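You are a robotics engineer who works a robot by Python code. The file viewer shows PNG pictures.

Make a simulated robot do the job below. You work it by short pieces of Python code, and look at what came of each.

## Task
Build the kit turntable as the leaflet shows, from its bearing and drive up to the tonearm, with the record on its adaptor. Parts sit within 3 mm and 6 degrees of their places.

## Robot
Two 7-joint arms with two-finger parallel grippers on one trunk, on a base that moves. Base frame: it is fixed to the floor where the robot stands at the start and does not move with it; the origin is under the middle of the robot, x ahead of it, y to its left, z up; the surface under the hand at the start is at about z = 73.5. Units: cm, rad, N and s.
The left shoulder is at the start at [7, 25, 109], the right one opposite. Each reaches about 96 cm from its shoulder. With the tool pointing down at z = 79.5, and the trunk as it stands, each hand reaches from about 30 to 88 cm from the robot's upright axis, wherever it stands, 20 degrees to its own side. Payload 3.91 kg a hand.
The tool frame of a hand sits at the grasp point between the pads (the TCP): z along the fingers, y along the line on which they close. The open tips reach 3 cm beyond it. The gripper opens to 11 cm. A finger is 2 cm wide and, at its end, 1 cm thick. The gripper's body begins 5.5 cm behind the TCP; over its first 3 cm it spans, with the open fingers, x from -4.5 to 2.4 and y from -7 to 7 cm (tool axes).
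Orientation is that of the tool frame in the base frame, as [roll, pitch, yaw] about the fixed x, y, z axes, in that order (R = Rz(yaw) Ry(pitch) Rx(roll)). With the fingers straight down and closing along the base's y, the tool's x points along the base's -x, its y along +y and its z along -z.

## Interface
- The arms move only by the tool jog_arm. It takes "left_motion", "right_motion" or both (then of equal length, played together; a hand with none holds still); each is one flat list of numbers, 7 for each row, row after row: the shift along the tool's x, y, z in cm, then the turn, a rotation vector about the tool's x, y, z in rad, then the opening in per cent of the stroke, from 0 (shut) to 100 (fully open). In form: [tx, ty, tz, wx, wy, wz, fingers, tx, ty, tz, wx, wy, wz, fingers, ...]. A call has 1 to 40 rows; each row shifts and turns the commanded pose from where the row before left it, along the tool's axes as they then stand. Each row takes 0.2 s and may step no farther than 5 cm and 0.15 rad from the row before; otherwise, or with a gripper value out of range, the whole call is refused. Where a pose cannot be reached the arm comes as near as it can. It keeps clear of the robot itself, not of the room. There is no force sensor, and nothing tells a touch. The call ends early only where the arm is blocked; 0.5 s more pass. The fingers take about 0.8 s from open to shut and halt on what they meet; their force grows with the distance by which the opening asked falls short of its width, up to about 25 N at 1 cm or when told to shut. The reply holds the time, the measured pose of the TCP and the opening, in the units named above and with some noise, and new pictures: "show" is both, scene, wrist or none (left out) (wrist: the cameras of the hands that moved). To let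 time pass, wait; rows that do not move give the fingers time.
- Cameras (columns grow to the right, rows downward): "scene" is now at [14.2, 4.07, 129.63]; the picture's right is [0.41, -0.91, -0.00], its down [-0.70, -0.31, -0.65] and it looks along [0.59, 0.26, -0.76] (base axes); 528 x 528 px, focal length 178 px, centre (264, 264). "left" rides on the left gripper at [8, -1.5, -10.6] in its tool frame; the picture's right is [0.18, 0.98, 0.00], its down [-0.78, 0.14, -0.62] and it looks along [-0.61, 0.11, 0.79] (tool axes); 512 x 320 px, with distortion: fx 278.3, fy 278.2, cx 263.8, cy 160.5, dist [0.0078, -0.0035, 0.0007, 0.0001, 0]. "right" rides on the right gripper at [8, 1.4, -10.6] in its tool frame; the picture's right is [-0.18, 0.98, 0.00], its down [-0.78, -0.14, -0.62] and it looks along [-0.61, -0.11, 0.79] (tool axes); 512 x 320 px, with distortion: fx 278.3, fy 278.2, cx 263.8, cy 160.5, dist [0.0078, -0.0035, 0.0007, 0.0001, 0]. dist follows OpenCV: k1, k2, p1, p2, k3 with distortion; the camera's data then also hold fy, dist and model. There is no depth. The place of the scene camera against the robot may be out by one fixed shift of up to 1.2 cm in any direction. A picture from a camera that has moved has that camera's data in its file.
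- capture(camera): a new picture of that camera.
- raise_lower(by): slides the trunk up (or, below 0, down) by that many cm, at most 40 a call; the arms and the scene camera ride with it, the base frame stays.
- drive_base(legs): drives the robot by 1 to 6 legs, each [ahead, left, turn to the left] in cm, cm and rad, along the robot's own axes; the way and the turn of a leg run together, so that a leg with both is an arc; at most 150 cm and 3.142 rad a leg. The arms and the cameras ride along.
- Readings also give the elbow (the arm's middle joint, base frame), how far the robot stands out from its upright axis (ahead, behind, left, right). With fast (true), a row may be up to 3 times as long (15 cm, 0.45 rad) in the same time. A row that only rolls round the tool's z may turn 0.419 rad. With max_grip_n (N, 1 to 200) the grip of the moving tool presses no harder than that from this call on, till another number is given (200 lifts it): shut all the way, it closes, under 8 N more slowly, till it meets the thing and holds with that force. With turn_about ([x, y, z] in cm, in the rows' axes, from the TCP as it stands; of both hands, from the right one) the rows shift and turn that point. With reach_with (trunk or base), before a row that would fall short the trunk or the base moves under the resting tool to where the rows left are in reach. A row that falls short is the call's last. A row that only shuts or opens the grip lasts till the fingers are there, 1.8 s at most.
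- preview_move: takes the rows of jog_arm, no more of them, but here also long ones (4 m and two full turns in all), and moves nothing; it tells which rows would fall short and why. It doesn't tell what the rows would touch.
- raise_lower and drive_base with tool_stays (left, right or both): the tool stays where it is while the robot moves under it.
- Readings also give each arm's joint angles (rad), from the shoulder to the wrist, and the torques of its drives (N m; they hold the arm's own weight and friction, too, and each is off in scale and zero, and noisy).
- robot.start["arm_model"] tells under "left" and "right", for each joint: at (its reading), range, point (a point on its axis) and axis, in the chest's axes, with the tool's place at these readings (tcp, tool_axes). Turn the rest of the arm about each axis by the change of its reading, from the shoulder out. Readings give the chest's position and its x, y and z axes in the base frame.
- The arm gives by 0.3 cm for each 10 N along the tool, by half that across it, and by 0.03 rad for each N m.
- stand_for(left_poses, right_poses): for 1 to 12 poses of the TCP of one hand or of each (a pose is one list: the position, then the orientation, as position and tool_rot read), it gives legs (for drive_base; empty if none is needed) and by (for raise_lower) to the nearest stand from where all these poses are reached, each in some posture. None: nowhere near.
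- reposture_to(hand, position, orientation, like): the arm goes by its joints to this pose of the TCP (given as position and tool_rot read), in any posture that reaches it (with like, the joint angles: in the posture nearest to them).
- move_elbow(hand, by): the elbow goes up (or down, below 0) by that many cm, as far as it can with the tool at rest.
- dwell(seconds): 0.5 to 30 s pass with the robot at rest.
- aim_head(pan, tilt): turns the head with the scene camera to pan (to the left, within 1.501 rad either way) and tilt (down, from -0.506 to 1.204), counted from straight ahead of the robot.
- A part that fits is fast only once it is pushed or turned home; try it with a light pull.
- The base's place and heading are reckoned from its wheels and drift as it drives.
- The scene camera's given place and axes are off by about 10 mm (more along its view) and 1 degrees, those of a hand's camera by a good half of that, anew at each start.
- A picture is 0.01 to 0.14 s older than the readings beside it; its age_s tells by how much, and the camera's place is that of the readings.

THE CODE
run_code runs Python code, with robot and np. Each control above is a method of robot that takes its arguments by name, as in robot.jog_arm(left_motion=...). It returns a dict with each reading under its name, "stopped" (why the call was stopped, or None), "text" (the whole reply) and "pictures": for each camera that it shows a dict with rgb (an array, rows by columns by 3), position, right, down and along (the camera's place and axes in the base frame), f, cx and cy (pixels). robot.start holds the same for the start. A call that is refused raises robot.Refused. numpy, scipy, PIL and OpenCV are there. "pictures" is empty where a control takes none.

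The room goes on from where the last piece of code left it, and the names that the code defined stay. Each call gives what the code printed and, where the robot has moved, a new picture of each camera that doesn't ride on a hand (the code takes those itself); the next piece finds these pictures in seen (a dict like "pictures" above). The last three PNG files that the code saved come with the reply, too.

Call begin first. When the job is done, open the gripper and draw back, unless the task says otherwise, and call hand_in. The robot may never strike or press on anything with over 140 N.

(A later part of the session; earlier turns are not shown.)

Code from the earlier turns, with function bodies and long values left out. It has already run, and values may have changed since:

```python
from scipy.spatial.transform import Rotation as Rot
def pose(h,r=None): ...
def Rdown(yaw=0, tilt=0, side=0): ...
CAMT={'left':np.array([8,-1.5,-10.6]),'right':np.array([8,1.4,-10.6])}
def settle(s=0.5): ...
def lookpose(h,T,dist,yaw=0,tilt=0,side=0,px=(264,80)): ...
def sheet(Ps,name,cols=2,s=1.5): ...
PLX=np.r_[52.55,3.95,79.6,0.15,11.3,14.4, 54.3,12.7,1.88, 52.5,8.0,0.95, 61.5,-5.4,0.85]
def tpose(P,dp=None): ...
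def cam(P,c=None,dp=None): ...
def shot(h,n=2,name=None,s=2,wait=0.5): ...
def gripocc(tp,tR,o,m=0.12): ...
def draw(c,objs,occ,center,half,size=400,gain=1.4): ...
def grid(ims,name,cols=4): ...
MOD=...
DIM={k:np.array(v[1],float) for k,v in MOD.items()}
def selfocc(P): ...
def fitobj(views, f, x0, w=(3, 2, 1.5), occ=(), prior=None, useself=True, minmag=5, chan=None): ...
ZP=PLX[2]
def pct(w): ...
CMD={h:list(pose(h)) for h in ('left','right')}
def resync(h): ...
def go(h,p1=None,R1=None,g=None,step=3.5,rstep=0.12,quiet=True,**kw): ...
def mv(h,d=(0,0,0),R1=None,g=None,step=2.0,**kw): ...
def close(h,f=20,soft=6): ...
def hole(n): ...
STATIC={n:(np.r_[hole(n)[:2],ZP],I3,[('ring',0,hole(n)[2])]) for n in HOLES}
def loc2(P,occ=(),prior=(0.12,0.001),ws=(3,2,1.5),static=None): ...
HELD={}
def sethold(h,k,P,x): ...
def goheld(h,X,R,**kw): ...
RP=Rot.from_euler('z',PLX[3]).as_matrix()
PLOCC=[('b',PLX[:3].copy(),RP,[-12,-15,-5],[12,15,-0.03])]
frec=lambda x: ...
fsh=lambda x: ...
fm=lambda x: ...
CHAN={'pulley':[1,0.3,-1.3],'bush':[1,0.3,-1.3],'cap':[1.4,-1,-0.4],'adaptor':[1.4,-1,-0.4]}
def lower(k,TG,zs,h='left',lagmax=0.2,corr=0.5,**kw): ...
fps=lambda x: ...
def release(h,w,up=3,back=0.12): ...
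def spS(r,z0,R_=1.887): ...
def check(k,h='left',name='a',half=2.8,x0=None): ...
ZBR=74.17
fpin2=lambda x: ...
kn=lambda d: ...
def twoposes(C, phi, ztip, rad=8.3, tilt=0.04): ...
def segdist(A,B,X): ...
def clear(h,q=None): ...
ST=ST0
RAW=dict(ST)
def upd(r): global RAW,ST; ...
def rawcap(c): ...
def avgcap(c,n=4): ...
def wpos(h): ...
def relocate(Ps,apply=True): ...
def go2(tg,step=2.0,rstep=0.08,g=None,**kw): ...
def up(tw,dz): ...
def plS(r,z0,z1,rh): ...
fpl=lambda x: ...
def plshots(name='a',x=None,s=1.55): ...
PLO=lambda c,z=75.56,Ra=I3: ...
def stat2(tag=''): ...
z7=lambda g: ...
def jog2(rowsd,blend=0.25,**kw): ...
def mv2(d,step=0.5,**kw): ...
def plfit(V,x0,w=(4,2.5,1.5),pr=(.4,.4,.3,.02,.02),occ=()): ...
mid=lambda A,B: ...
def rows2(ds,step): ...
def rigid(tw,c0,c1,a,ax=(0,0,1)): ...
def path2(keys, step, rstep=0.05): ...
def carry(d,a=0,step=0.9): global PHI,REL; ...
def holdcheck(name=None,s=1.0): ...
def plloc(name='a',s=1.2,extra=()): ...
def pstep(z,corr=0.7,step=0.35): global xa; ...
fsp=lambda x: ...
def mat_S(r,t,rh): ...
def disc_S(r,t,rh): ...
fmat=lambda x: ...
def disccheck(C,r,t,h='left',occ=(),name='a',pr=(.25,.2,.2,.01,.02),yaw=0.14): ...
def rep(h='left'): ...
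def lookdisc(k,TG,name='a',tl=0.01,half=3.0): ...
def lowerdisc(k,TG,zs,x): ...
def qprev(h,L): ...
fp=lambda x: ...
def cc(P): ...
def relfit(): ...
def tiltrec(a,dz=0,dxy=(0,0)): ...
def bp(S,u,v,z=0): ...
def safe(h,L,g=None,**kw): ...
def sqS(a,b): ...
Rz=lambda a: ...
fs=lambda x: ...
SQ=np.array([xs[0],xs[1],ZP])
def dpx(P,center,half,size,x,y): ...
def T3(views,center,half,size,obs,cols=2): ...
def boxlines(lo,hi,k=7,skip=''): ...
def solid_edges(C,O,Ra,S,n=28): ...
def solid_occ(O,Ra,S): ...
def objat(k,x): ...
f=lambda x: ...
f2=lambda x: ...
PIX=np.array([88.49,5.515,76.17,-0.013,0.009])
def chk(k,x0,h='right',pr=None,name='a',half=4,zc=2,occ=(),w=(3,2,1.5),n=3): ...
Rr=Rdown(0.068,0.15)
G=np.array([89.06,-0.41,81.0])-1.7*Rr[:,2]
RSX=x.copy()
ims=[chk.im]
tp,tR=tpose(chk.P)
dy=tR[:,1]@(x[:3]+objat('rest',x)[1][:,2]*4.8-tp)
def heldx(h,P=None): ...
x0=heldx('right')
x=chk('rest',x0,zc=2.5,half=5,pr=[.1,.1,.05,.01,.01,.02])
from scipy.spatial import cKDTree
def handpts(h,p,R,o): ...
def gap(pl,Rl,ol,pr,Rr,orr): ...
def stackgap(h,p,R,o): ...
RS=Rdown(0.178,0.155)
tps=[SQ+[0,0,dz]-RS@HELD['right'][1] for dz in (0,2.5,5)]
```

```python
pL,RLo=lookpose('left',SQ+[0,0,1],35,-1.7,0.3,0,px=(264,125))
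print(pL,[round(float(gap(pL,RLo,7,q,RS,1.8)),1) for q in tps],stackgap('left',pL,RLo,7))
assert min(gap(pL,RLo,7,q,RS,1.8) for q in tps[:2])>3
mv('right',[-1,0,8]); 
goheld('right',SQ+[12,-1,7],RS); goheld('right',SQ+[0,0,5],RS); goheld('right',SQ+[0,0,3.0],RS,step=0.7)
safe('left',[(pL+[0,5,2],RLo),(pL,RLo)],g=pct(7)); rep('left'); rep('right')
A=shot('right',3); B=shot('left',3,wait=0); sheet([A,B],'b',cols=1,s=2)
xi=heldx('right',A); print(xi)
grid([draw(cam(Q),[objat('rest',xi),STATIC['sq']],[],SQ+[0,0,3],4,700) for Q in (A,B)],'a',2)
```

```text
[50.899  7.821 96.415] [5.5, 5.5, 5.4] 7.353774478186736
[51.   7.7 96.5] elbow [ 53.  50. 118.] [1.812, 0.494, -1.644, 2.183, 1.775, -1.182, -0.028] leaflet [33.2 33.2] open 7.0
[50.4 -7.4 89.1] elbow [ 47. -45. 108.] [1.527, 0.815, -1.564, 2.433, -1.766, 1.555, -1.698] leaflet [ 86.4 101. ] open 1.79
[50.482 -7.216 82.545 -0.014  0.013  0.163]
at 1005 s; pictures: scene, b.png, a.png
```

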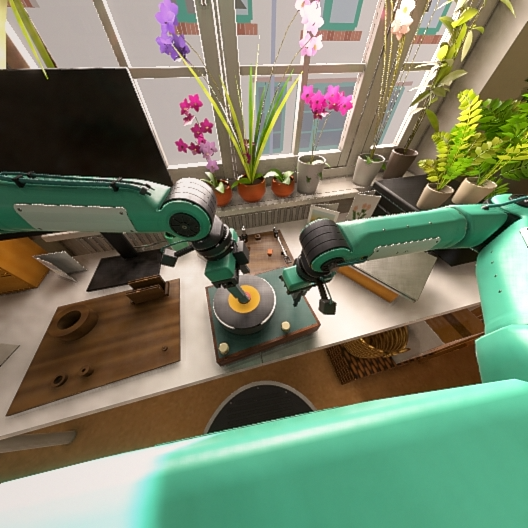

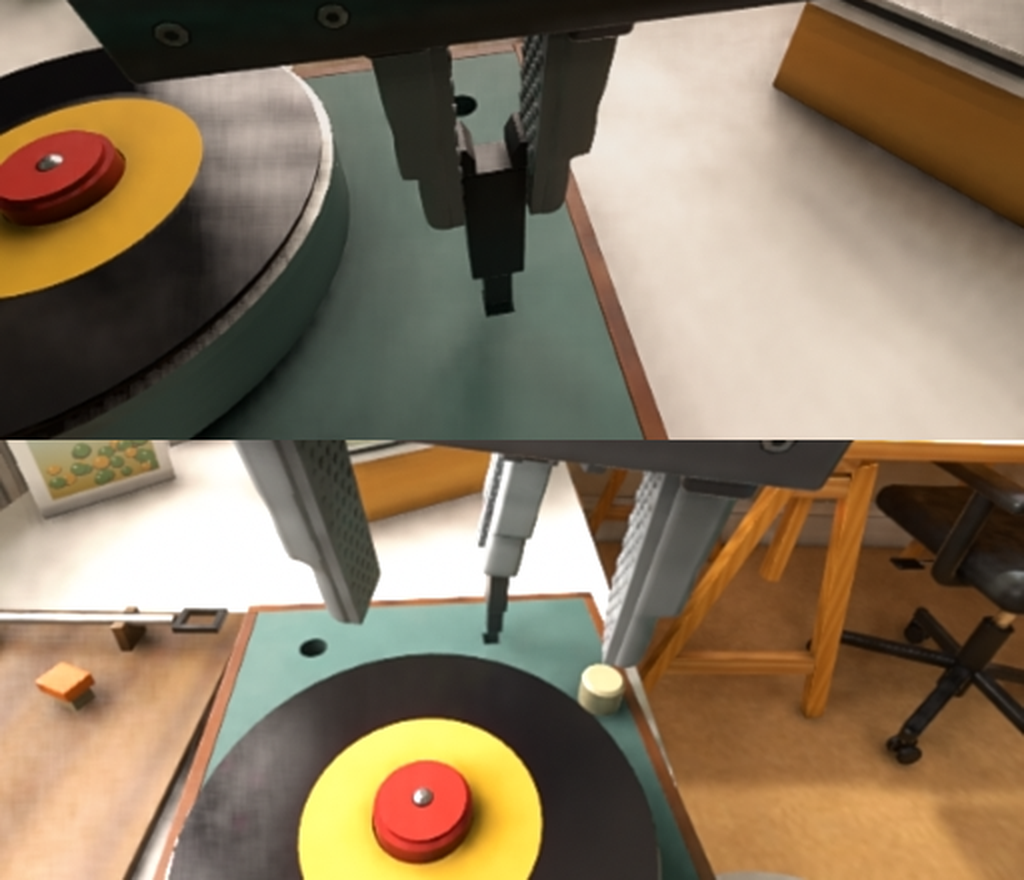

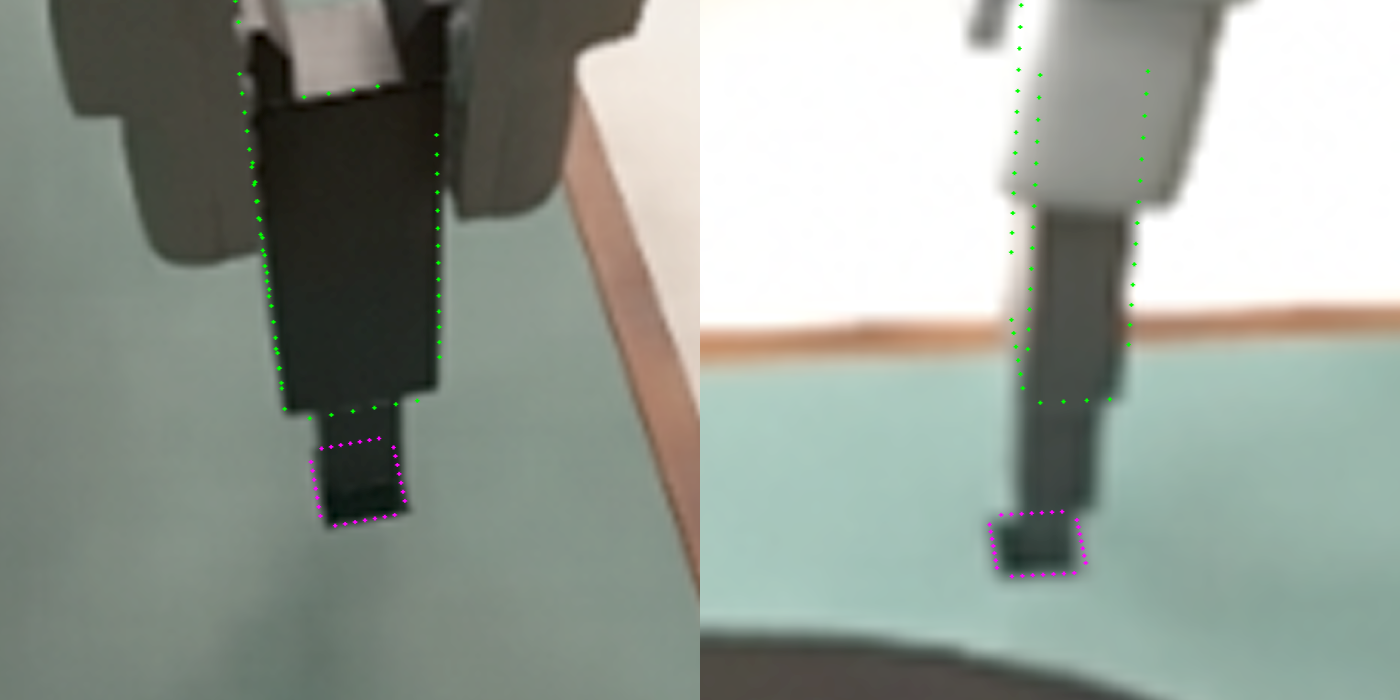

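```python
_rest=MOD['rest'][0]
MOD['rest']=(lambda d:_rest(d)+[('box',[-d[4],-d[4],-d[5]],[d[4],d[4],0],(4,4,8),'t')],)
DIM['rest']=np.r_[DIM['rest'][:4],0.47,2.0]
def look6(k,TG,h='right',half=4,zc=1.0,name='a',pr=None,x0=None,ws=(2.5,1.5,1.2),both=True,occx=(),free=None,n=2,centers=None):
    o='right' if h=='left' else 'left'
    P=shot(h,n); V=[P]+([shot(o,n,wait=0)] if both else [])
    nd=len(TG); xi=(heldx(h,P) if x0 is None else np.array(x0,float))[:nd]
    O,Ra,S=objat(k,xi); occ=[]
    for q in solid_occ(O,Ra,S):
        occ.append(q[:3]+(q[3]-0.2,q[4]+0.2,q[5]+0.2) if q[0]=='c' else q[:3]+(np.array(q[3])-0.2,np.array(q[4])+0.2))
    for Q in V: loc2(Q,occ+list(occx))
    tp,tR=tpose(P)
    if x0 is None: xi=heldx(h,P)[:nd]
    socc=sum([solid_occ(*o_) for o_ in STATIC.values()],[])+gripocc(tp,tR,P['open']+0.06,0.1)+PLOCC+list(occx)
    pr=np.array([.1,.1,.1,.015,.015,.015][:nd] if pr is None else pr)
    if free:
        def f(x):
            d=DIM[k].copy(); d[free]=x[nd:]; O,Ra,_=objat(k,x[:nd]); return O,Ra,MOD[k][0](d)
        x=fitobj(V,f,np.r_[xi,DIM[k][free]],w=ws,occ=socc,prior=np.r_[pr,[0.1]*len(free)],chan=CHAN.get(k)); DIM[k][free]=x[nd:]; print('dims',DIM[k]); x=x[:nd]
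    else: x=fitobj(V,lambda x:objat(k,x),xi,w=ws,occ=socc,prior=pr,chan=CHAN.get(k))
    sc=np.array([10,10,10,1e3,1e3,1e3])[:nd]
    print('loc',[(round(Q['res'],2),Q['n'],(Q['dp'][:3]*10).round(1).tolist()) for Q in V],'fit',round(fitobj.info['med'],2),fitobj.info['n'])
    print('  tool',((xi-TG)*sc).round(1),'| fit',((x-TG)*sc).round(1),'open',P['open'],'lag',((P['tp']-CMD[h][0])*10).round(1),'tq',ST[h+'_joint torques'][:4])
    O,Ra,S=objat(k,x); cs=[[0,0,zc]] if centers is None else centers
    ims=[draw(cam(Q),[objat(k,x)]+list(STATIC.values()),socc+selfocc(Q),O+Ra@np.array(c_,float),half,700) for c_ in cs for Q in V]
    if name: grid(ims,name,2)
    look6.V=V; look6.xi=xi
    return x
TS=np.r_[SQ,0,0,0.178]
mv('right',[0.1,0,2.0]); x=look6('rest',TS,zc=0,free=[0,1,4,5],n=4); sethold('right','rest',look6.V[0],x); print(HELD['right'][2])
```

```text
dims [0.549 0.888 5.294 6.187 0.476 1.931]
loc [(0.07, 68, [0.2, 0.2, -0.7]), (0.1, 183, [0.1, -0.4, 0.5])] fit 0.17 [59, 49]
  tool [ -1.5  -0.   48.3 -14.3  13.2 -14.8] | fit [ -1.3   0.2  49.    2.5   3.4 -37.9] open 1.79 lag [-2.5 -0.3 -0.9] tq [18.4, -1.55, 3.16, -1.85]
held [0.776 0.017 6.415]
[[-0.987 -0.036 -0.158]
 [-0.036  0.999 -0.002]
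 [ 0.158  0.004 -0.987]]
at 1006 s; pictures: scene, a.png
```

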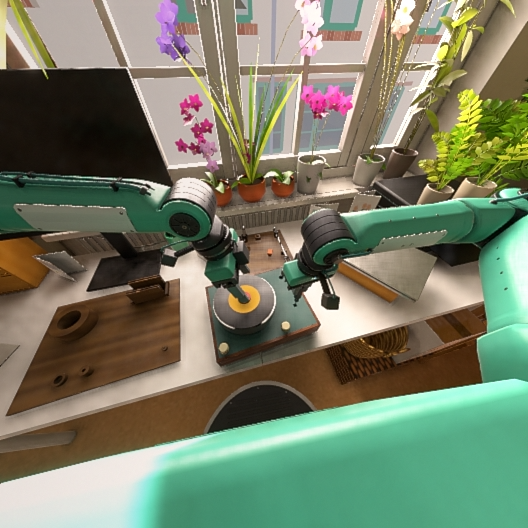

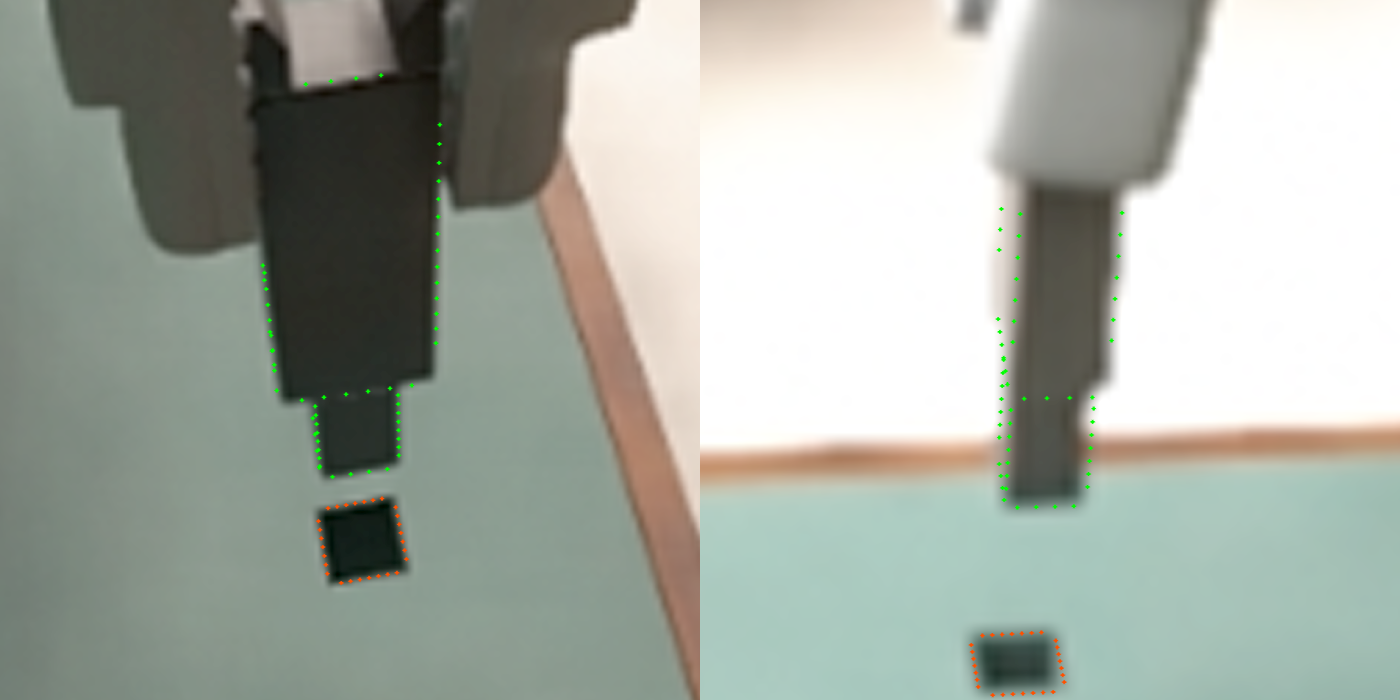

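```python
def align6(k,TG,dz,h='right',tol=0.035,n=6,gain=0.75,mix=0.5,**kw):
    for i in range(n):
        x=look6(k,TG,h,**kw); xm=mix*x+(1-mix)*look6.xi; e=(TG-xm)[:3]; e[2]+=dz
        if (np.hypot(*e[:2])<tol and abs(e[2])<0.15) or i==n-1: return xm
        mv(h,np.r_[e[:2]*gain,e[2]*0.8 if abs(e[2])>0.1 else 0],step=0.5)
def lower6(k,TG,zs,x,h='right',corr=0.5,mix=0.5,lagmax=0.15,**kw):
    for z in zs:
        e=(TG-x)[:3]; mv(h,[e[0]*corr,e[1]*corr,e[2]+z],step=0.15)
        x=look6(k,TG,h,**kw); x=mix*x+(1-mix)*look6.xi
        if x[2]-TG[2]-z>lagmax: print('resistance at',x[2]-TG[2]); break
    return x
RS=Rdown(0.195,0.157); c=CMD['right'][0]+CMD['right'][1]@HELD['right'][1]
goheld('right',c+[0.08,0,-2.4],RS,step=0.6)
x=align6('rest',TS,2.25,zc=-0.5,half=3)
```

```text
loc [(0.05, 49, [0.8, -0.7, -0.1]), (0.1, 162, [0.1, -0.3, 0.5])] fit 0.23 [56, 47]
  tool [  0.9   0.5  25.9   4.    0.6 -19.2] | fit [  0.9   0.5  26.2   8.3  -3.  -35.4] open 1.79 lag [-1.6  0.6 -0.3] tq [17.97, -0.27, 3.76, -0.63]
loc [(0.05, 51, [-0.9, -0.8, -0.3]), (0.09, 161, [0.2, -0.4, 0.5])] fit 0.16 [46, 42]
  tool [ -0.3  -0.1  23.1   4.    0.5 -19.4] | fit [ -0.3  -0.1  23.4   5.1  -5.7 -28.1] open 1.79 lag [-0.3  0.6 -0.2] tq [18.2, -1.34, 3.62, -0.55]
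at 1009 s; pictures: scene, a.png
```

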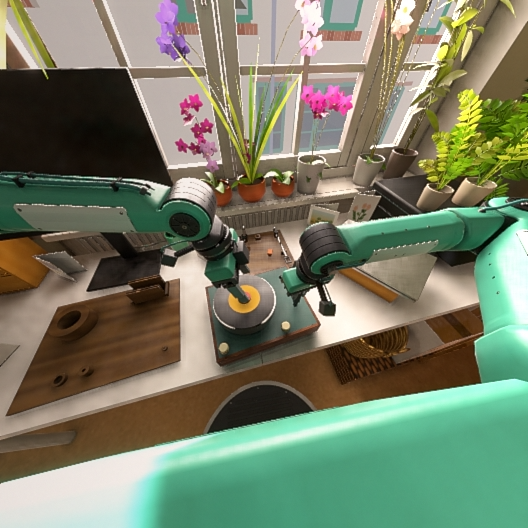

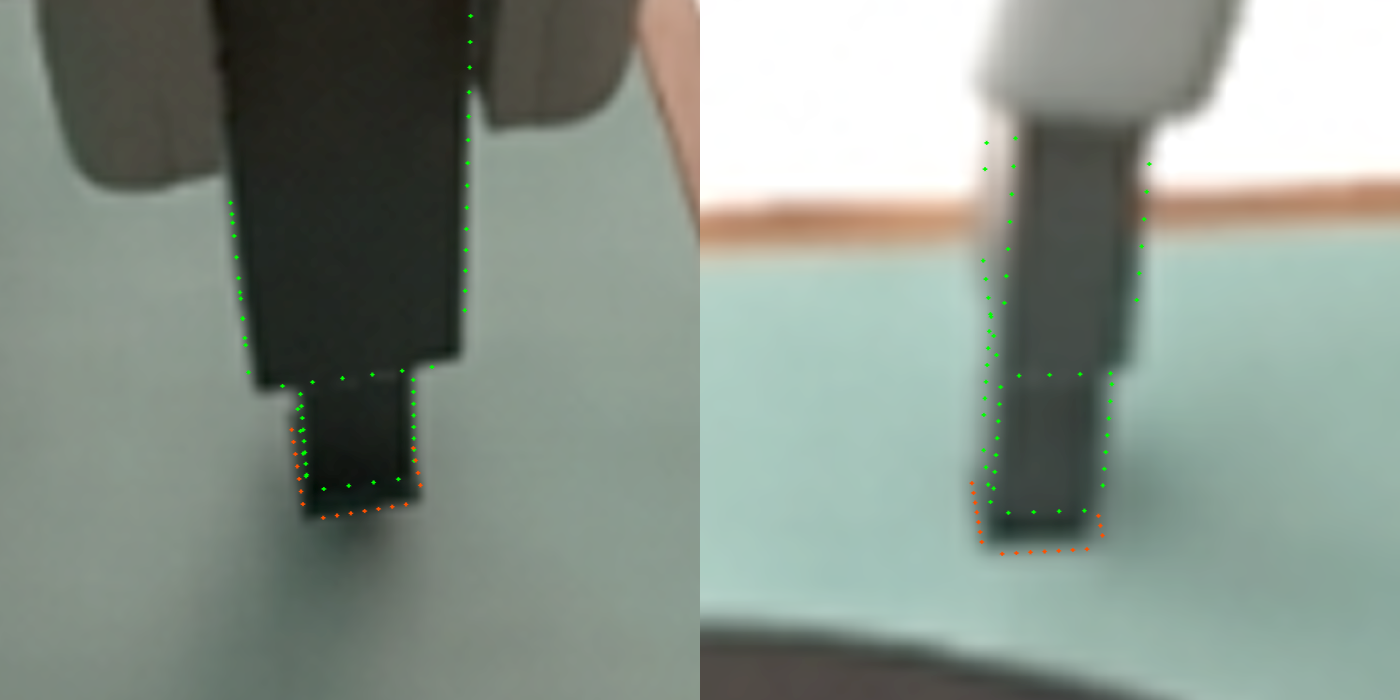

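```python
x=lower6('rest',TS,[2.0,1.7,1.3],x,zc=-0.5,half=3)
if x[2]-TS[2]<1.45: x=lower6('rest',TS,[0.7,0.25,0.0],x,zc=0.5,half=3)
```

```text
loc [(0.05, 45, [-0.2, -0.7, -0.0]), (0.08, 155, [0.1, -0.4, 0.5])] fit 0.17 [43, 47]
  tool [ -0.   -0.2  20.    4.    0.5 -19.3] | fit [  0.2  -0.3  19.5   5.3   0.9 -27.2] open 1.79 lag [-0.9  0.2 -0.2] tq [18.1, -1.07, 3.62, -0.59]
loc [(0.06, 42, [-0.3, 0.3, 0.1]), (0.09, 152, [0.1, -0.4, 0.5])] fit 0.15 [42, 37]
  tool [ -0.   -0.2  16.1   1.5   3.1 -20.3] | fit [  0.1  -0.3  15.9   2.2   3.1 -30.8] open 1.79 lag [-0.7 -0.7 -1.6] tq [18.69, -0.41, 4.06, -1.53]
loc [(0.05, 50, [-1.0, -0.6, 0.7]), (0.08, 153, [0.1, -0.4, 0.5])] fit 0.22 [41, 34]
  tool [ -1.    0.2  13.6  -0.3   0.8 -20.7] | fit [ -0.1   0.3  12.8   5.4  -2.2 -34.2] open 1.79 lag [-1.1  0.6 -1.6] tq [18.06, -1.31, 4.25, -0.91]
loc [(0.05, 50, [-1.2, -0.4, 0.2]), (0.09, 152, [0.1, -0.4, 0.5])] fit 0.18 [42, 25]
  tool [ -0.9  -0.1   8.2   1.3   4.  -20.7] | fit [ -0.1  -0.1   7.5   4.5   2.8 -31. ] open 1.79 lag [-0.9  0.2 -0.3] tq [18.06, -1.26, 4.13, -1.01]
loc [(0.07, 44, [-0.5, -0.6, 1.2]), (0.07, 151, [0.1, -0.4, 0.5])] fit 0.17 [37, 21]
  tool [ -1.    0.    3.3   4.3  -0.7 -19.5] | fit [ -0.3   0.    3.2   9.5  -6.3 -32.5] open 1.79 lag [-2.2  0.2 -0.8] tq [18.03, -0.5, 3.35, -0.38]
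loc [(0.06, 44, [-0.5, -0.0, -0.2]), (0.08, 150, [0.1, -0.4, 0.5])] fit 0.16 [36, 20]
  tool [ -0.6  -0.3   0.8   4.3  -0.6 -19.1] | fit [ -0.2  -0.3   1.    7.6  -7.5 -29.2] open 1.79 lag [-2.1 -0.6  1.2] tq [17.27, -0.18, 2.69, -0.79]
at 1018 s; pictures: scene, a.png
```

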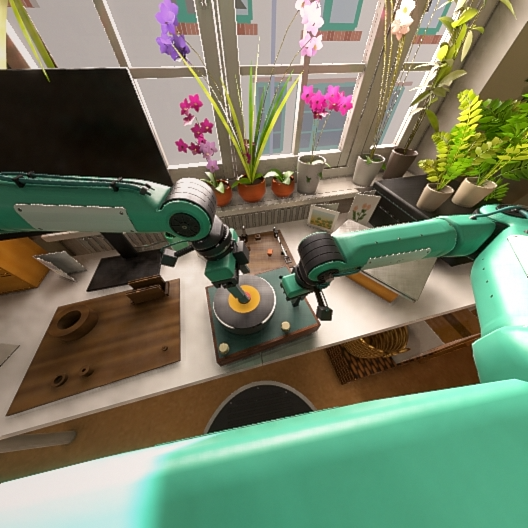

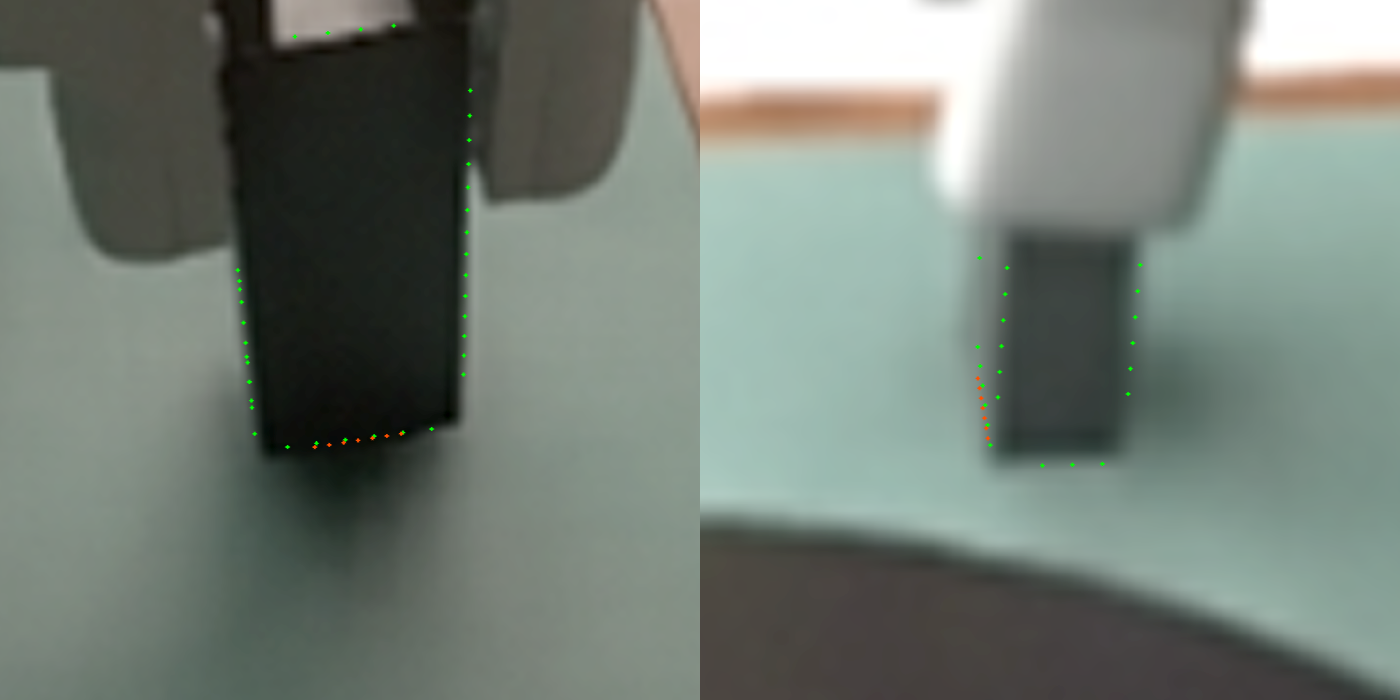

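```python
mv('right',[-0.08,0,-0.1]); settle(0.5); print(pose('right')[0]-CMD['right'][0],ST['right_joint torques'][:4])
release('right',3.4,up=4.0,back=0.12)
x=look6('rest',TS,x0=TS,zc=3,half=4.5,n=3); RESTX=x.copy()
```

```text
[-0.066 -0.043  0.231] [15.73, -0.63, 1.4, -0.69]
loc [(0.07, 81, [-0.6, -0.0, 0.1]), (0.08, 154, [0.1, -0.4, 0.5])] fit 0.17 [53, 36]
  tool [0. 0. 0. 0. 0. 0.] | fit [  0.   -0.3   0.9  -3.5   3.4 -21.6] open 3.38 lag [-0.3  0.5  0.3] tq [17.96, -1.52, 3.56, -1.92]
at 1022 s; pictures: scene, a.png
```

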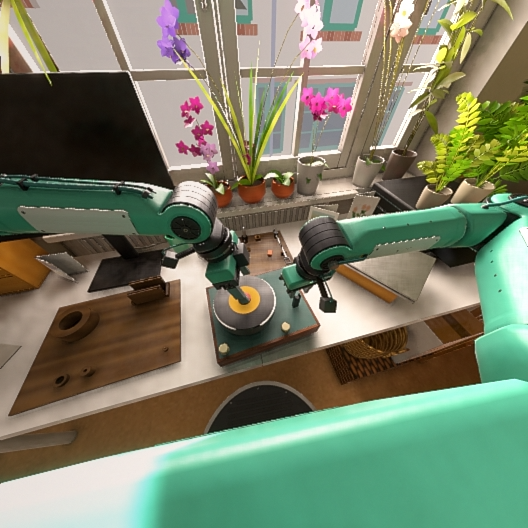

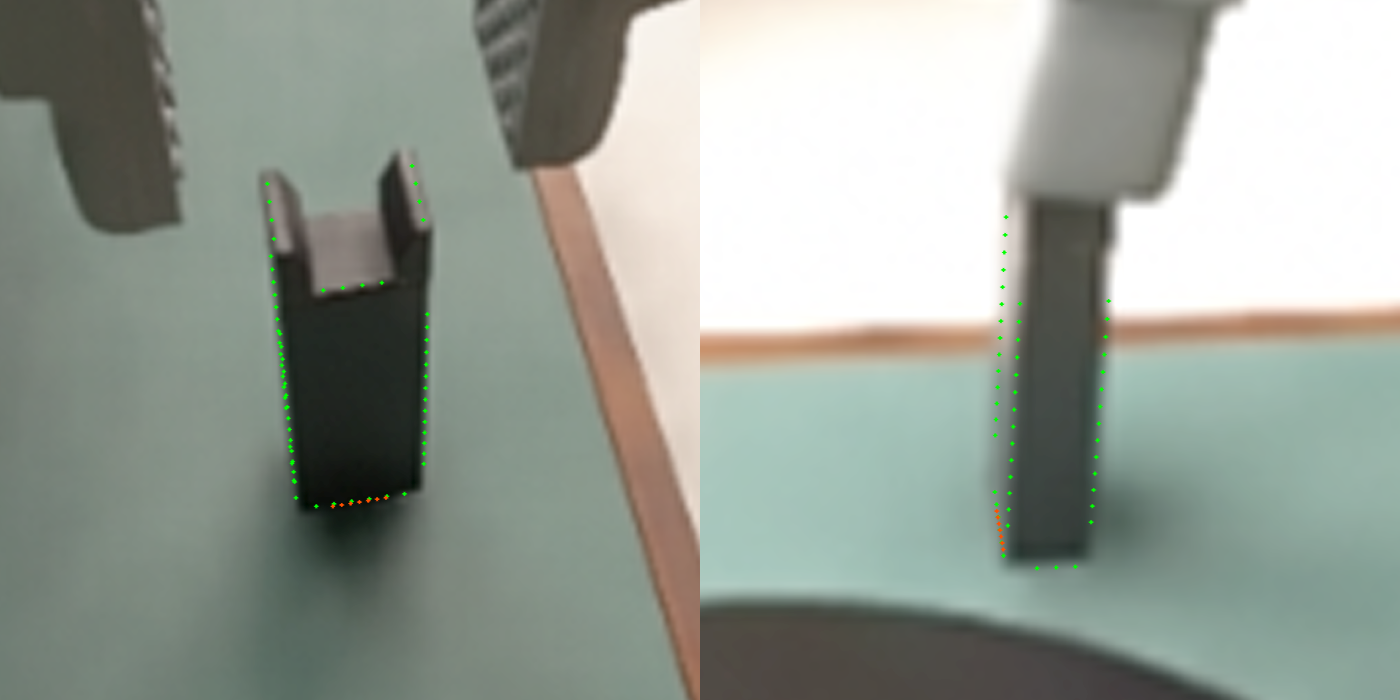

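```python
STATIC['rest']=objat('rest',RESTX); STATIC['rest']=(STATIC['rest'][0],STATIC['rest'][1],_rest(DIM['rest'])); del STATIC['sq']
Rp=Rdown(0.1,0.15); G=np.r_[PIX[:2]+[0.03,0.045],80.0]-1.7*Rp[:,2]
mv('right',[0,0,3]); 
safe('right',[([62,-8,94],Rp),([80,-2,92],Rp),(G+[0,0,7],Rp)],g=pct(3.2),max_grip_n=25); go('right',G+[0,0,3.6],Rp,step=0.8)
x=chk('pillar',PIX,zc=3.5,half=4.5); PIX2=x.copy()
print('grasp point in tool',Rp.T@(x[:3]+objat('pillar',x)[1][:,2]*3.8-G))
```

```text
pillar [88.541  5.482 76.179 -0.017  0.013] origin in tool [ 0.965 -0.015  9.019] z axis in tool [-0.163  0.01  -0.987] x axis [-0.982 -0.102  0.161] med 0.18 [58] open 3.17 lag [-0.9 -0.  -0.6]
grasp point in tool [-0.065 -0.02   1.732]
at 1030 s; pictures: scene, a.png
```

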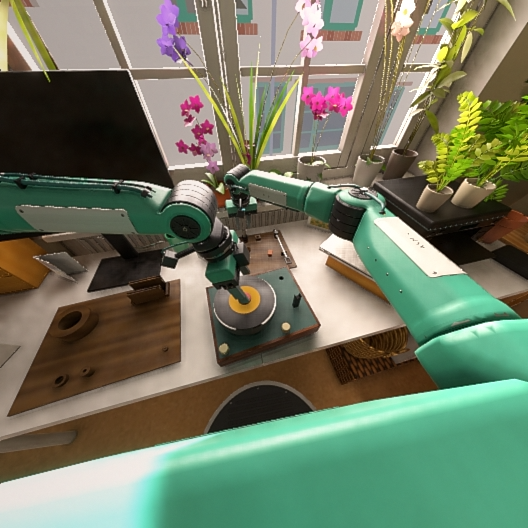

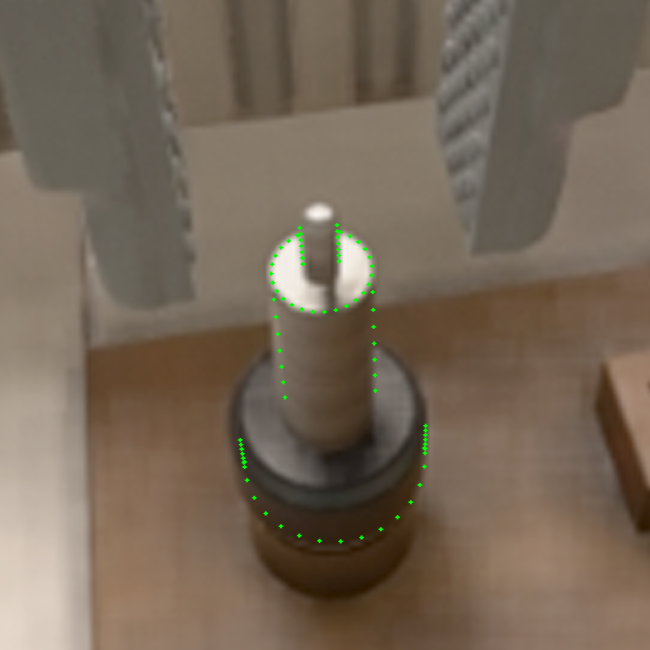

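```python
go('right',G+[0.08,0,-0.1],Rp,step=0.6)
x=chk('pillar',PIX2,zc=3,half=4.5); ims=[chk.im]
tp,tR=tpose(chk.P); dy=tR[:,1]@(x[:3]+objat('pillar',x)[1][:,2]*3.6-tp); print('dy',dy)
if abs(dy)>0.06: mv('right',tR[:,1]*dy*0.8)
close('right',18,soft=4)
x=chk('pillar',x,zc=3,half=4.5); ims.append(chk.im); sethold('right','pillar',chk.P,x)
mv('right',[0.1,0,2.8],step=0.3)
settle(0.5); x0=heldx('right')[:5]; print(x0)
x=chk('pillar',x0,zc=2,half=4.5,pr=[.1,.1,.05,.01,.01]); ims.append(chk.im); grid(ims,'a',3)
```

```text
pillar [88.456  5.455 76.207 -0.011  0.022] origin in tool [ 0.624 -0.108  5.313] z axis in tool [-0.171  0.013 -0.985] x axis [-0.98  -0.102  0.169] med 0.17 [71] open 3.17 lag [-0.7 -0.1 -0.3]
dy -0.059435485278645096
closed 1.35 1.29
pillar [88.478  5.553 76.22  -0.013  0.023] origin in tool [ 0.684 -0.077  5.345] z axis in tool [-0.172  0.011 -0.985] x axis [-0.98  -0.103  0.17 ] med 0.12 [46] open 1.29 lag [0.1 0.8 0.3]
held [ 0.684 -0.077  5.345]
[88.649  5.506 79.053 -0.013  0.023]
pillar [88.482  5.571 79.077 -0.007  0.027] origin in tool [ 0.745 -0.032  5.272] z axis in tool [-0.175  0.004 -0.984] x axis [-0.98  -0.101  0.174] med 0.15 [56] open 1.29 lag [-0.1  0.6  0.2]
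at 1040 s; pictures: scene, a.png
```

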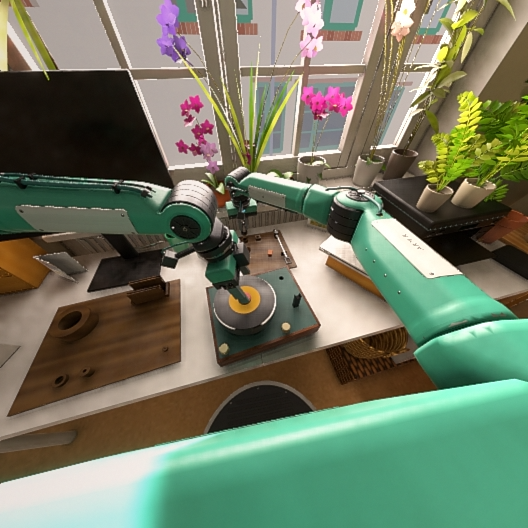

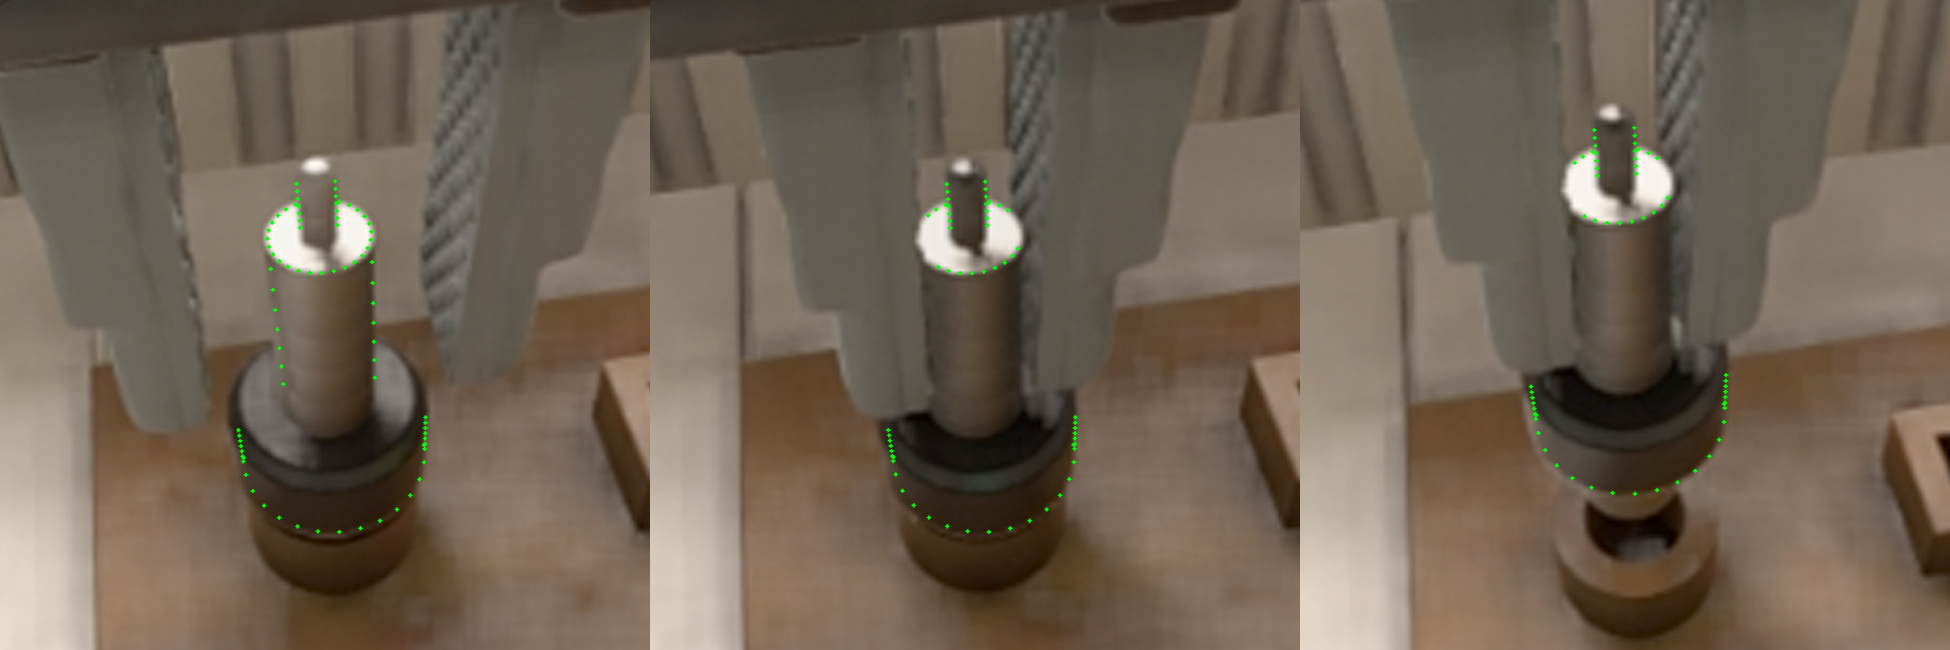

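```python
sethold('right','pillar',chk.P,x)
MOD['pillar']=(lambda d:[('cyl_b',0,d[1]-0.15,d[0]),('occ',0,d[1],d[0]-0.1),('cyl_t',d[1],d[2],d[3]),('cyl_s',d[2],d[4]-0.15,d[5]),('cyl_b',-d[7],0,d[6])],)
DIM['pillar']=np.r_[DIM['pillar'][:6],0.755,1.95]
PIL=hole('pil').copy(); RPp=Rdown(0.178,0.165)
tps=[PIL+[0,0,dz]-RPp@HELD['right'][1] for dz in (0,2.5,5)]
pL,RLo=lookpose('left',PIL+[0,0,1],32,-1.5,0.5,0,px=(264,115))
print(pL,[round(float(gap(pL,RLo,7,q,RPp,1.3)),1) for q in tps],stackgap('left',pL,RLo,7),[stackgap('right',q,RPp,3) for q in tps])
assert min(gap(pL,RLo,7,q,RPp,1.3) for q in tps)>3
mv('right',[-1,0,7]); goheld('right',PIL+[8,0,6],RPp); goheld('right',PIL+[0,0,4.6],RPp)
safe('left',[(pL+[0,3,2],RLo),(pL,RLo)]); rep('left'); rep('right')
TP=np.r_[PIL,0,0]
x=look6('pillar',TP,zc=0.5,half=4.5,free=[0,6,7],n=4,pr=[.15,.15,.1,.02,.02],ws=(3,2,1.5))
```

```text
held [ 0.745 -0.032  5.272]
[59.462  9.294 13.779] [5.0, 5.9, 6.0] 0.0 [np.float64(0.0), np.float64(0.0), np.float64(0.0)]
!! stopped in row 6 (right hand): the arm was blocked; the commanded pose is now the measured one ['stopped in row 6 (right hand): the arm was blocked; the commanded pose is now the measured one']
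Traceback (most recent call last):
  File "code172", line 9, in <module>
    mv('right',[-1,0,7]); goheld('right',PIL+[8,0,6],RPp); goheld('right',PIL+[0,0,4.6],RPp)
                          ~~~~~~^^^^^^^^^^^^^^^^^^^^^^^^^
  File "code42", line 58, in goheld
    def goheld(h,X,R,**kw): return go(h,np.array(X)-R@HELD[h][1],R,**kw)
                                   ~~^^^^^^^^^^^^^^^^^^^^^^^^^^^^^^^^^^^
  File "code40", line 28, in go
    if r['bad']: raise RuntimeError('move fell short: %s %s'%(pose(h)[0],ST[h+'_joint angles']))
                 ^^^^^^^^^^^^^^^^^^^^^^^^^^^^^^^^^^^^^^^^^^^^^^^^^^^^^^^^^^^^^^^^^^^^^^^^^^^^^^^
RuntimeError: move fell short: [85.095  4.178 80.66 ] [1.435, 0.246, -1.606, 1.161, -1.82, 1.292, -2.299]
at 1043 s; pictures: scene
```

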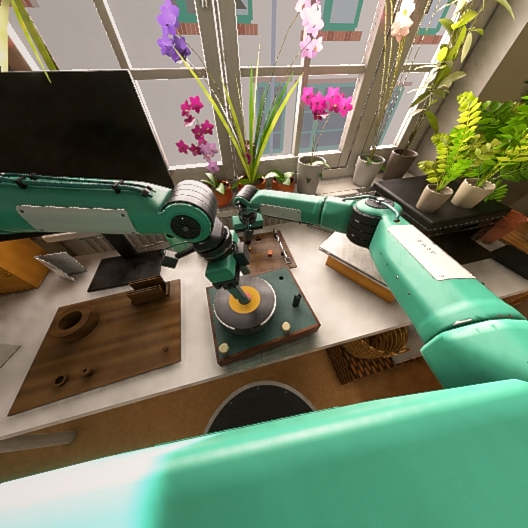

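```python
PIL=np.r_[hole('pil')[:2],ZP]
print(RAW['text'][:900] if 'text' in RAW else '')
resync('right'); rep('right'); print(ST['right_joint torques'])
A=shot('right',3,wait=0); B=shot('left',2,wait=0); sheet([A,B],'b',cols=1,s=2.2)
xi=heldx('right',A)[:5]; print(xi)
grid([draw(cam(A),[objat('pillar',xi),objat('weight',[82.3,4.8,ZBR])],[],xi[:3]+[0,0,2],6,900)],'a',1)
```

```text
t: 1043.1
left_position: [51.01, 7.79, 96.45]
left_tool_rot: [-3.141, 0.303, 1.444]
left_opening: 7.0
left_joint angles: [1.81, 0.496, -1.651, 2.185, 1.768, -1.175, -0.03]
left_joint torques: [21.98, -0.96, 9.48, -0.74, 0.08, 0.24, 0.13]
left_elbow: [53.21, 50.14, 117.68]
right_position: [85.09, 4.15, 80.66]
right_tool_rot: [3.124, 0.219, -3.031]
right_opening: 1.33
right_joint angles: [1.435, 0.246, -1.606, 1.161, -1.82, 1.292, -2.299]
right_joint torques: [24.18, -3.05, 2.78, -0.54, 0.2, 0.39, -0.15]
right_elbow: [56.94, -24.75, 104.16]
right joints allow a turn about the tool's z of: [5.76, -0.698]
trunk travel left (down, up): [-53.1, 40.9]
robot x, y, heading: [10.41, 7.84, 0.005]
stands out: [77.4, 29.0, 49.1, 40.2]
chest position: [11.44, 7.92, 109.39]
chest axes: [[1.0, 0.0024, -0.0041], [-0.0024, 1.0, -0.0004], [0.0041, 0.0004, 1.0]]
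head pan, tilt: [-0.15, 0.852]
stopped in row
[85.1  4.2 80.7] elbow [ 57. -25. 104.] [1.435, 0.246, -1.606, 1.161, -1.82, 1.292, -2.299] leaflet [ 80.8 100. ] open 1.33
[24.18, -3.05, 2.78, -0.54, 0.2, 0.39, -0.15]
[85.452  4.329 75.38   0.017 -0.041]
at 1043 s; pictures: b.png, a.png
```

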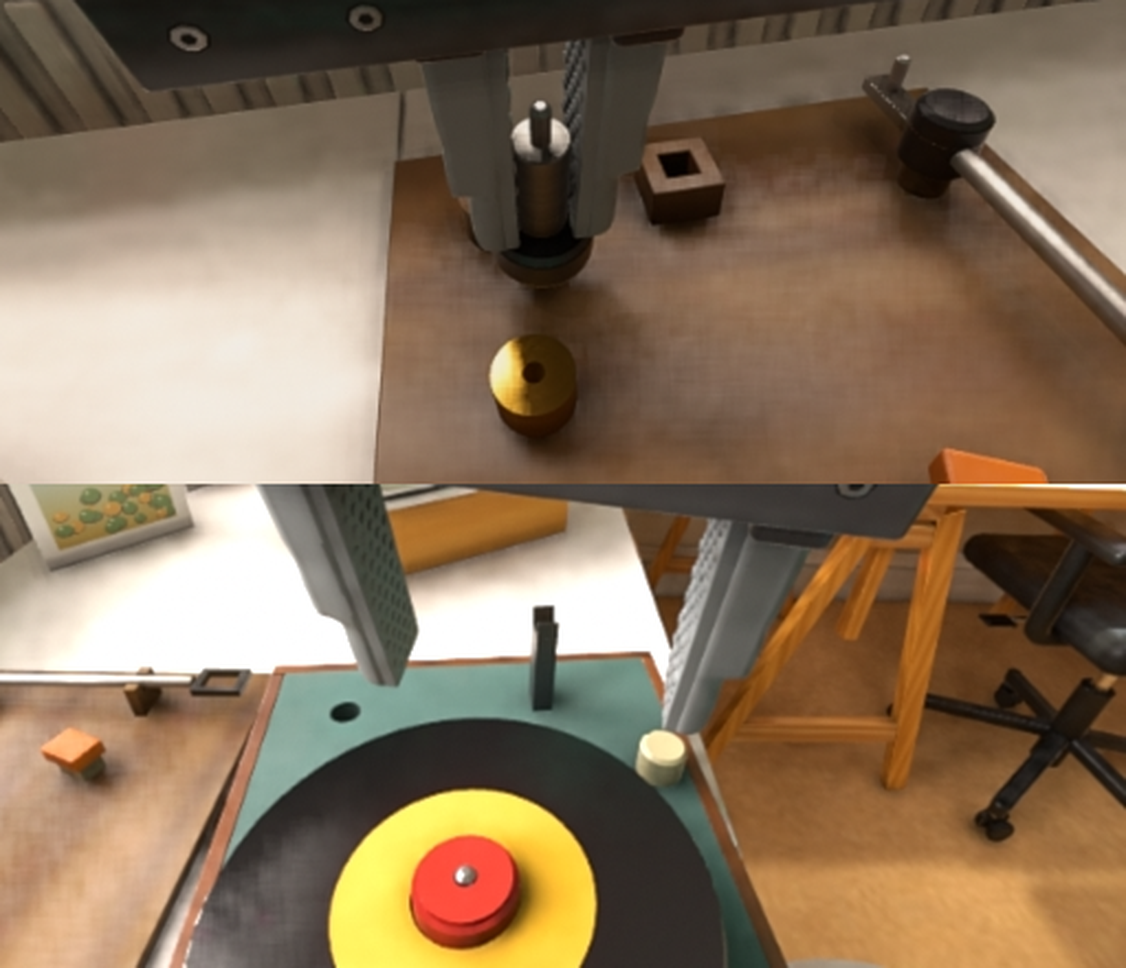

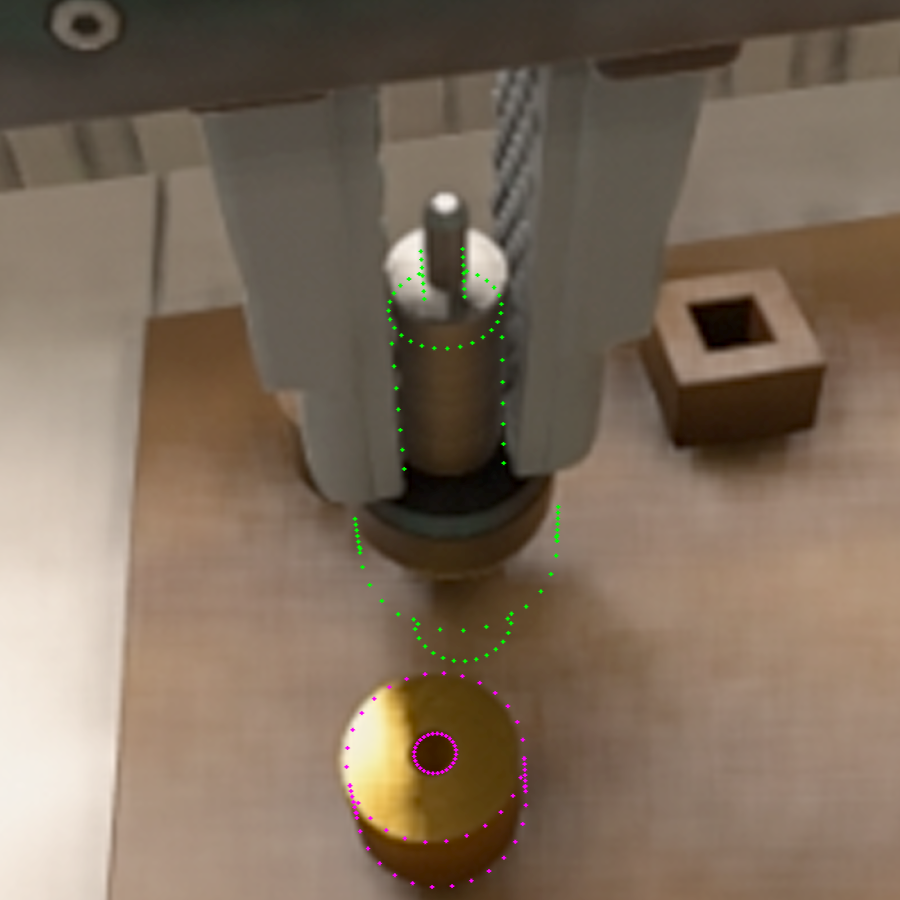

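```python
_go=go
def go(h,p1=None,R1=None,*a,**kw):
    if p1 is not None:
        R=CMD[h][1] if R1 is None else R1; tip=np.array(p1,float)+3*R[:,2]
        q=RP.T@(tip-PLX[:3]) if RP.shape==(3,3) else None
        floor=79.6 if (abs(q[0])<12.5 and abs(q[1])<15.5) else 74.2
        if np.hypot(tip[0]-52.67,tip[1]-7.87)<9.3: floor=84.6
        if tip[2]<floor: raise RuntimeError('guard: fingertips would go to %s'%tip)
    return _go(h,p1,R1,*a,**kw)
print(RP)
mv('right',[0,0,3.0],step=0.4); settle(0.5); rep('right'); print(ST['right_joint torques'],pose('right')[1][:,2])
P=shot('right',3); tp,tR=tpose(P)
best=None
for ty in (-0.05,-0.1,-0.15,-0.2,-0.25):
    Ra=Rot.from_rotvec([0,ty,0]).as_matrix(); top=tp+tR@[-0.2,0,0.1]; O=top-Ra[:,2]*4.77
    x=fitobj([P],lambda x:objat('pillar',x),np.r_[O,0,ty],w=(6,4,2.5,1.5),prior=[.5,.1,.5,.02,.15]); print(ty,x,fitobj.info['med'],fitobj.info['n'])
    if best is None or fitobj.info['med']<best[0]: best=(fitobj.info['med'],x)
x=best[1]
grid([draw(cam(P),[objat('pillar',x)],selfocc(P),x[:3]+[0,0,2],5,900)],'a',1)
```

```text
[[ 0.984 -0.177  0.   ]
 [ 0.177  0.984  0.   ]
 [ 0.     0.     1.   ]]
[85.1  4.3 83.7] elbow [ 57. -25. 106.] [1.473, 0.248, -1.59, 1.171, -1.791, 1.339, -2.302] leaflet [ 80.8 100. ] open 1.32
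[28.74, -2.35, 5.06, -0.94, -0.35, -0.27, -0.01] [ 0.205  0.038 -0.978]
-0.05 [85.723  4.342 79.338  0.028 -0.19 ] 0.1382202957704734 [48]
-0.1 [85.727  4.341 79.334  0.028 -0.19 ] 0.13674961386613232 [47]
-0.15 [85.729  4.341 79.331  0.028 -0.19 ] 0.13295422675691712 [47]
-0.2 [85.732  4.341 79.33   0.028 -0.19 ] 0.13040873433455008 [47]
-0.25 [85.733  4.34  79.328  0.027 -0.19 ] 0.12804271141444346 [47]
at 1046 s; pictures: scene, a.png
```

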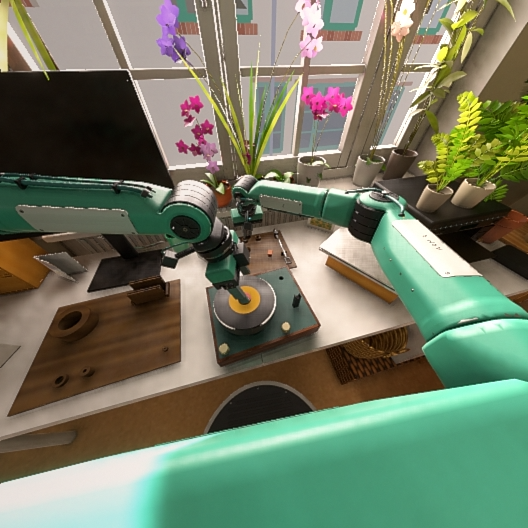

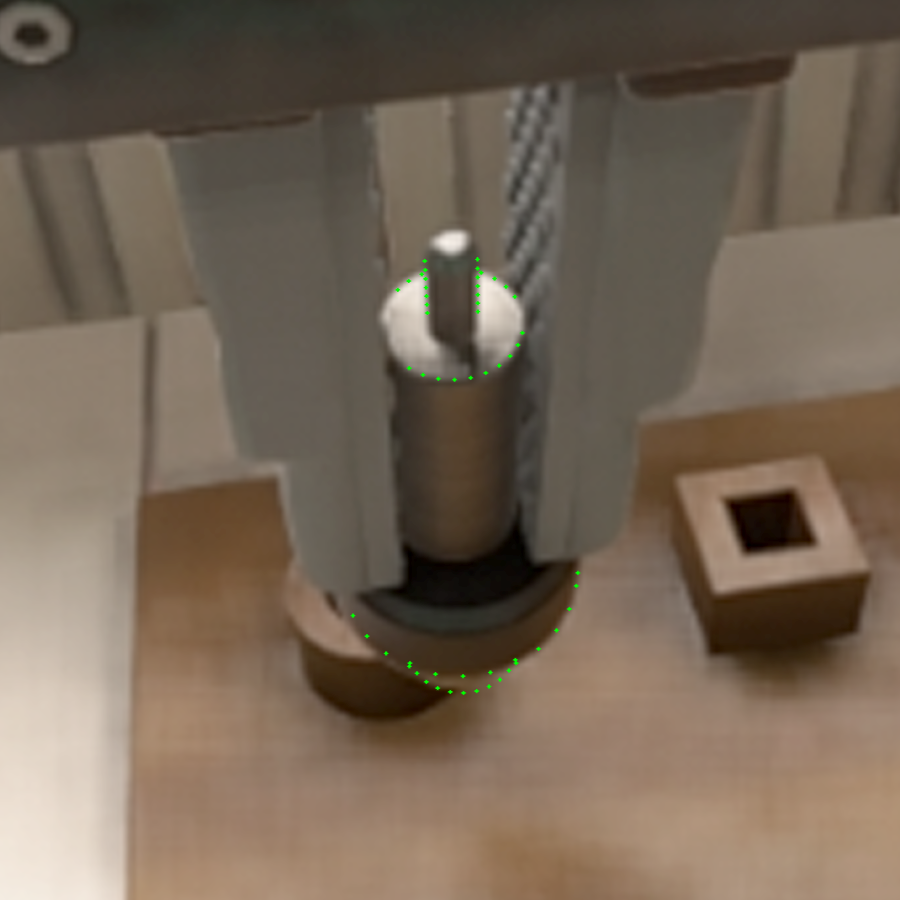

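```python
sethold('right','pillar',P,x); print(HELD['right'][2][:,2]); print('PIL',PIL)
RPp=Rdown(0.178,0.015)
tps=[PIL+[0,0,dz]-RPp@HELD['right'][1] for dz in (0,2.5,4.6)]; print(tps)
pL,RLo=lookpose('left',PIL+[0,0,1],32,-1.5,0.5,0,px=(264,115))
print(pL,[round(float(gap(pL,RLo,7,q,RPp,1.3)),1) for q in tps],stackgap('left',pL,RLo,7),[round(float(stackgap('right',q,RPp,3)),1) for q in tps])
print('gap to the left hand as it stands',gap(*pose('left'),7,tps[2],RPp,1.3))
print(qprev('right',[([84,4,92],CMD['right'][1]),(tps[2]+[8,0,2],RPp),(tps[2],RPp),(tps[0],RPp)]))
```

```text
held [ 0.226 -0.039  4.325]
[-0.018  0.009 -1.   ]
PIL [61.735 -5.177 79.589]
[array([61.887, -5.11 , 83.916]), array([61.887, -5.11 , 86.416]), array([61.887, -5.11 , 88.516])]
[59.462  9.294 92.548] [4.8, 5.0, 6.0] 3.536071540966356 [3.7, 3.7, 3.8]
gap to the left hand as it stands 4.698521489002521
every row is in reach
at 1046 s; pictures: scene
```

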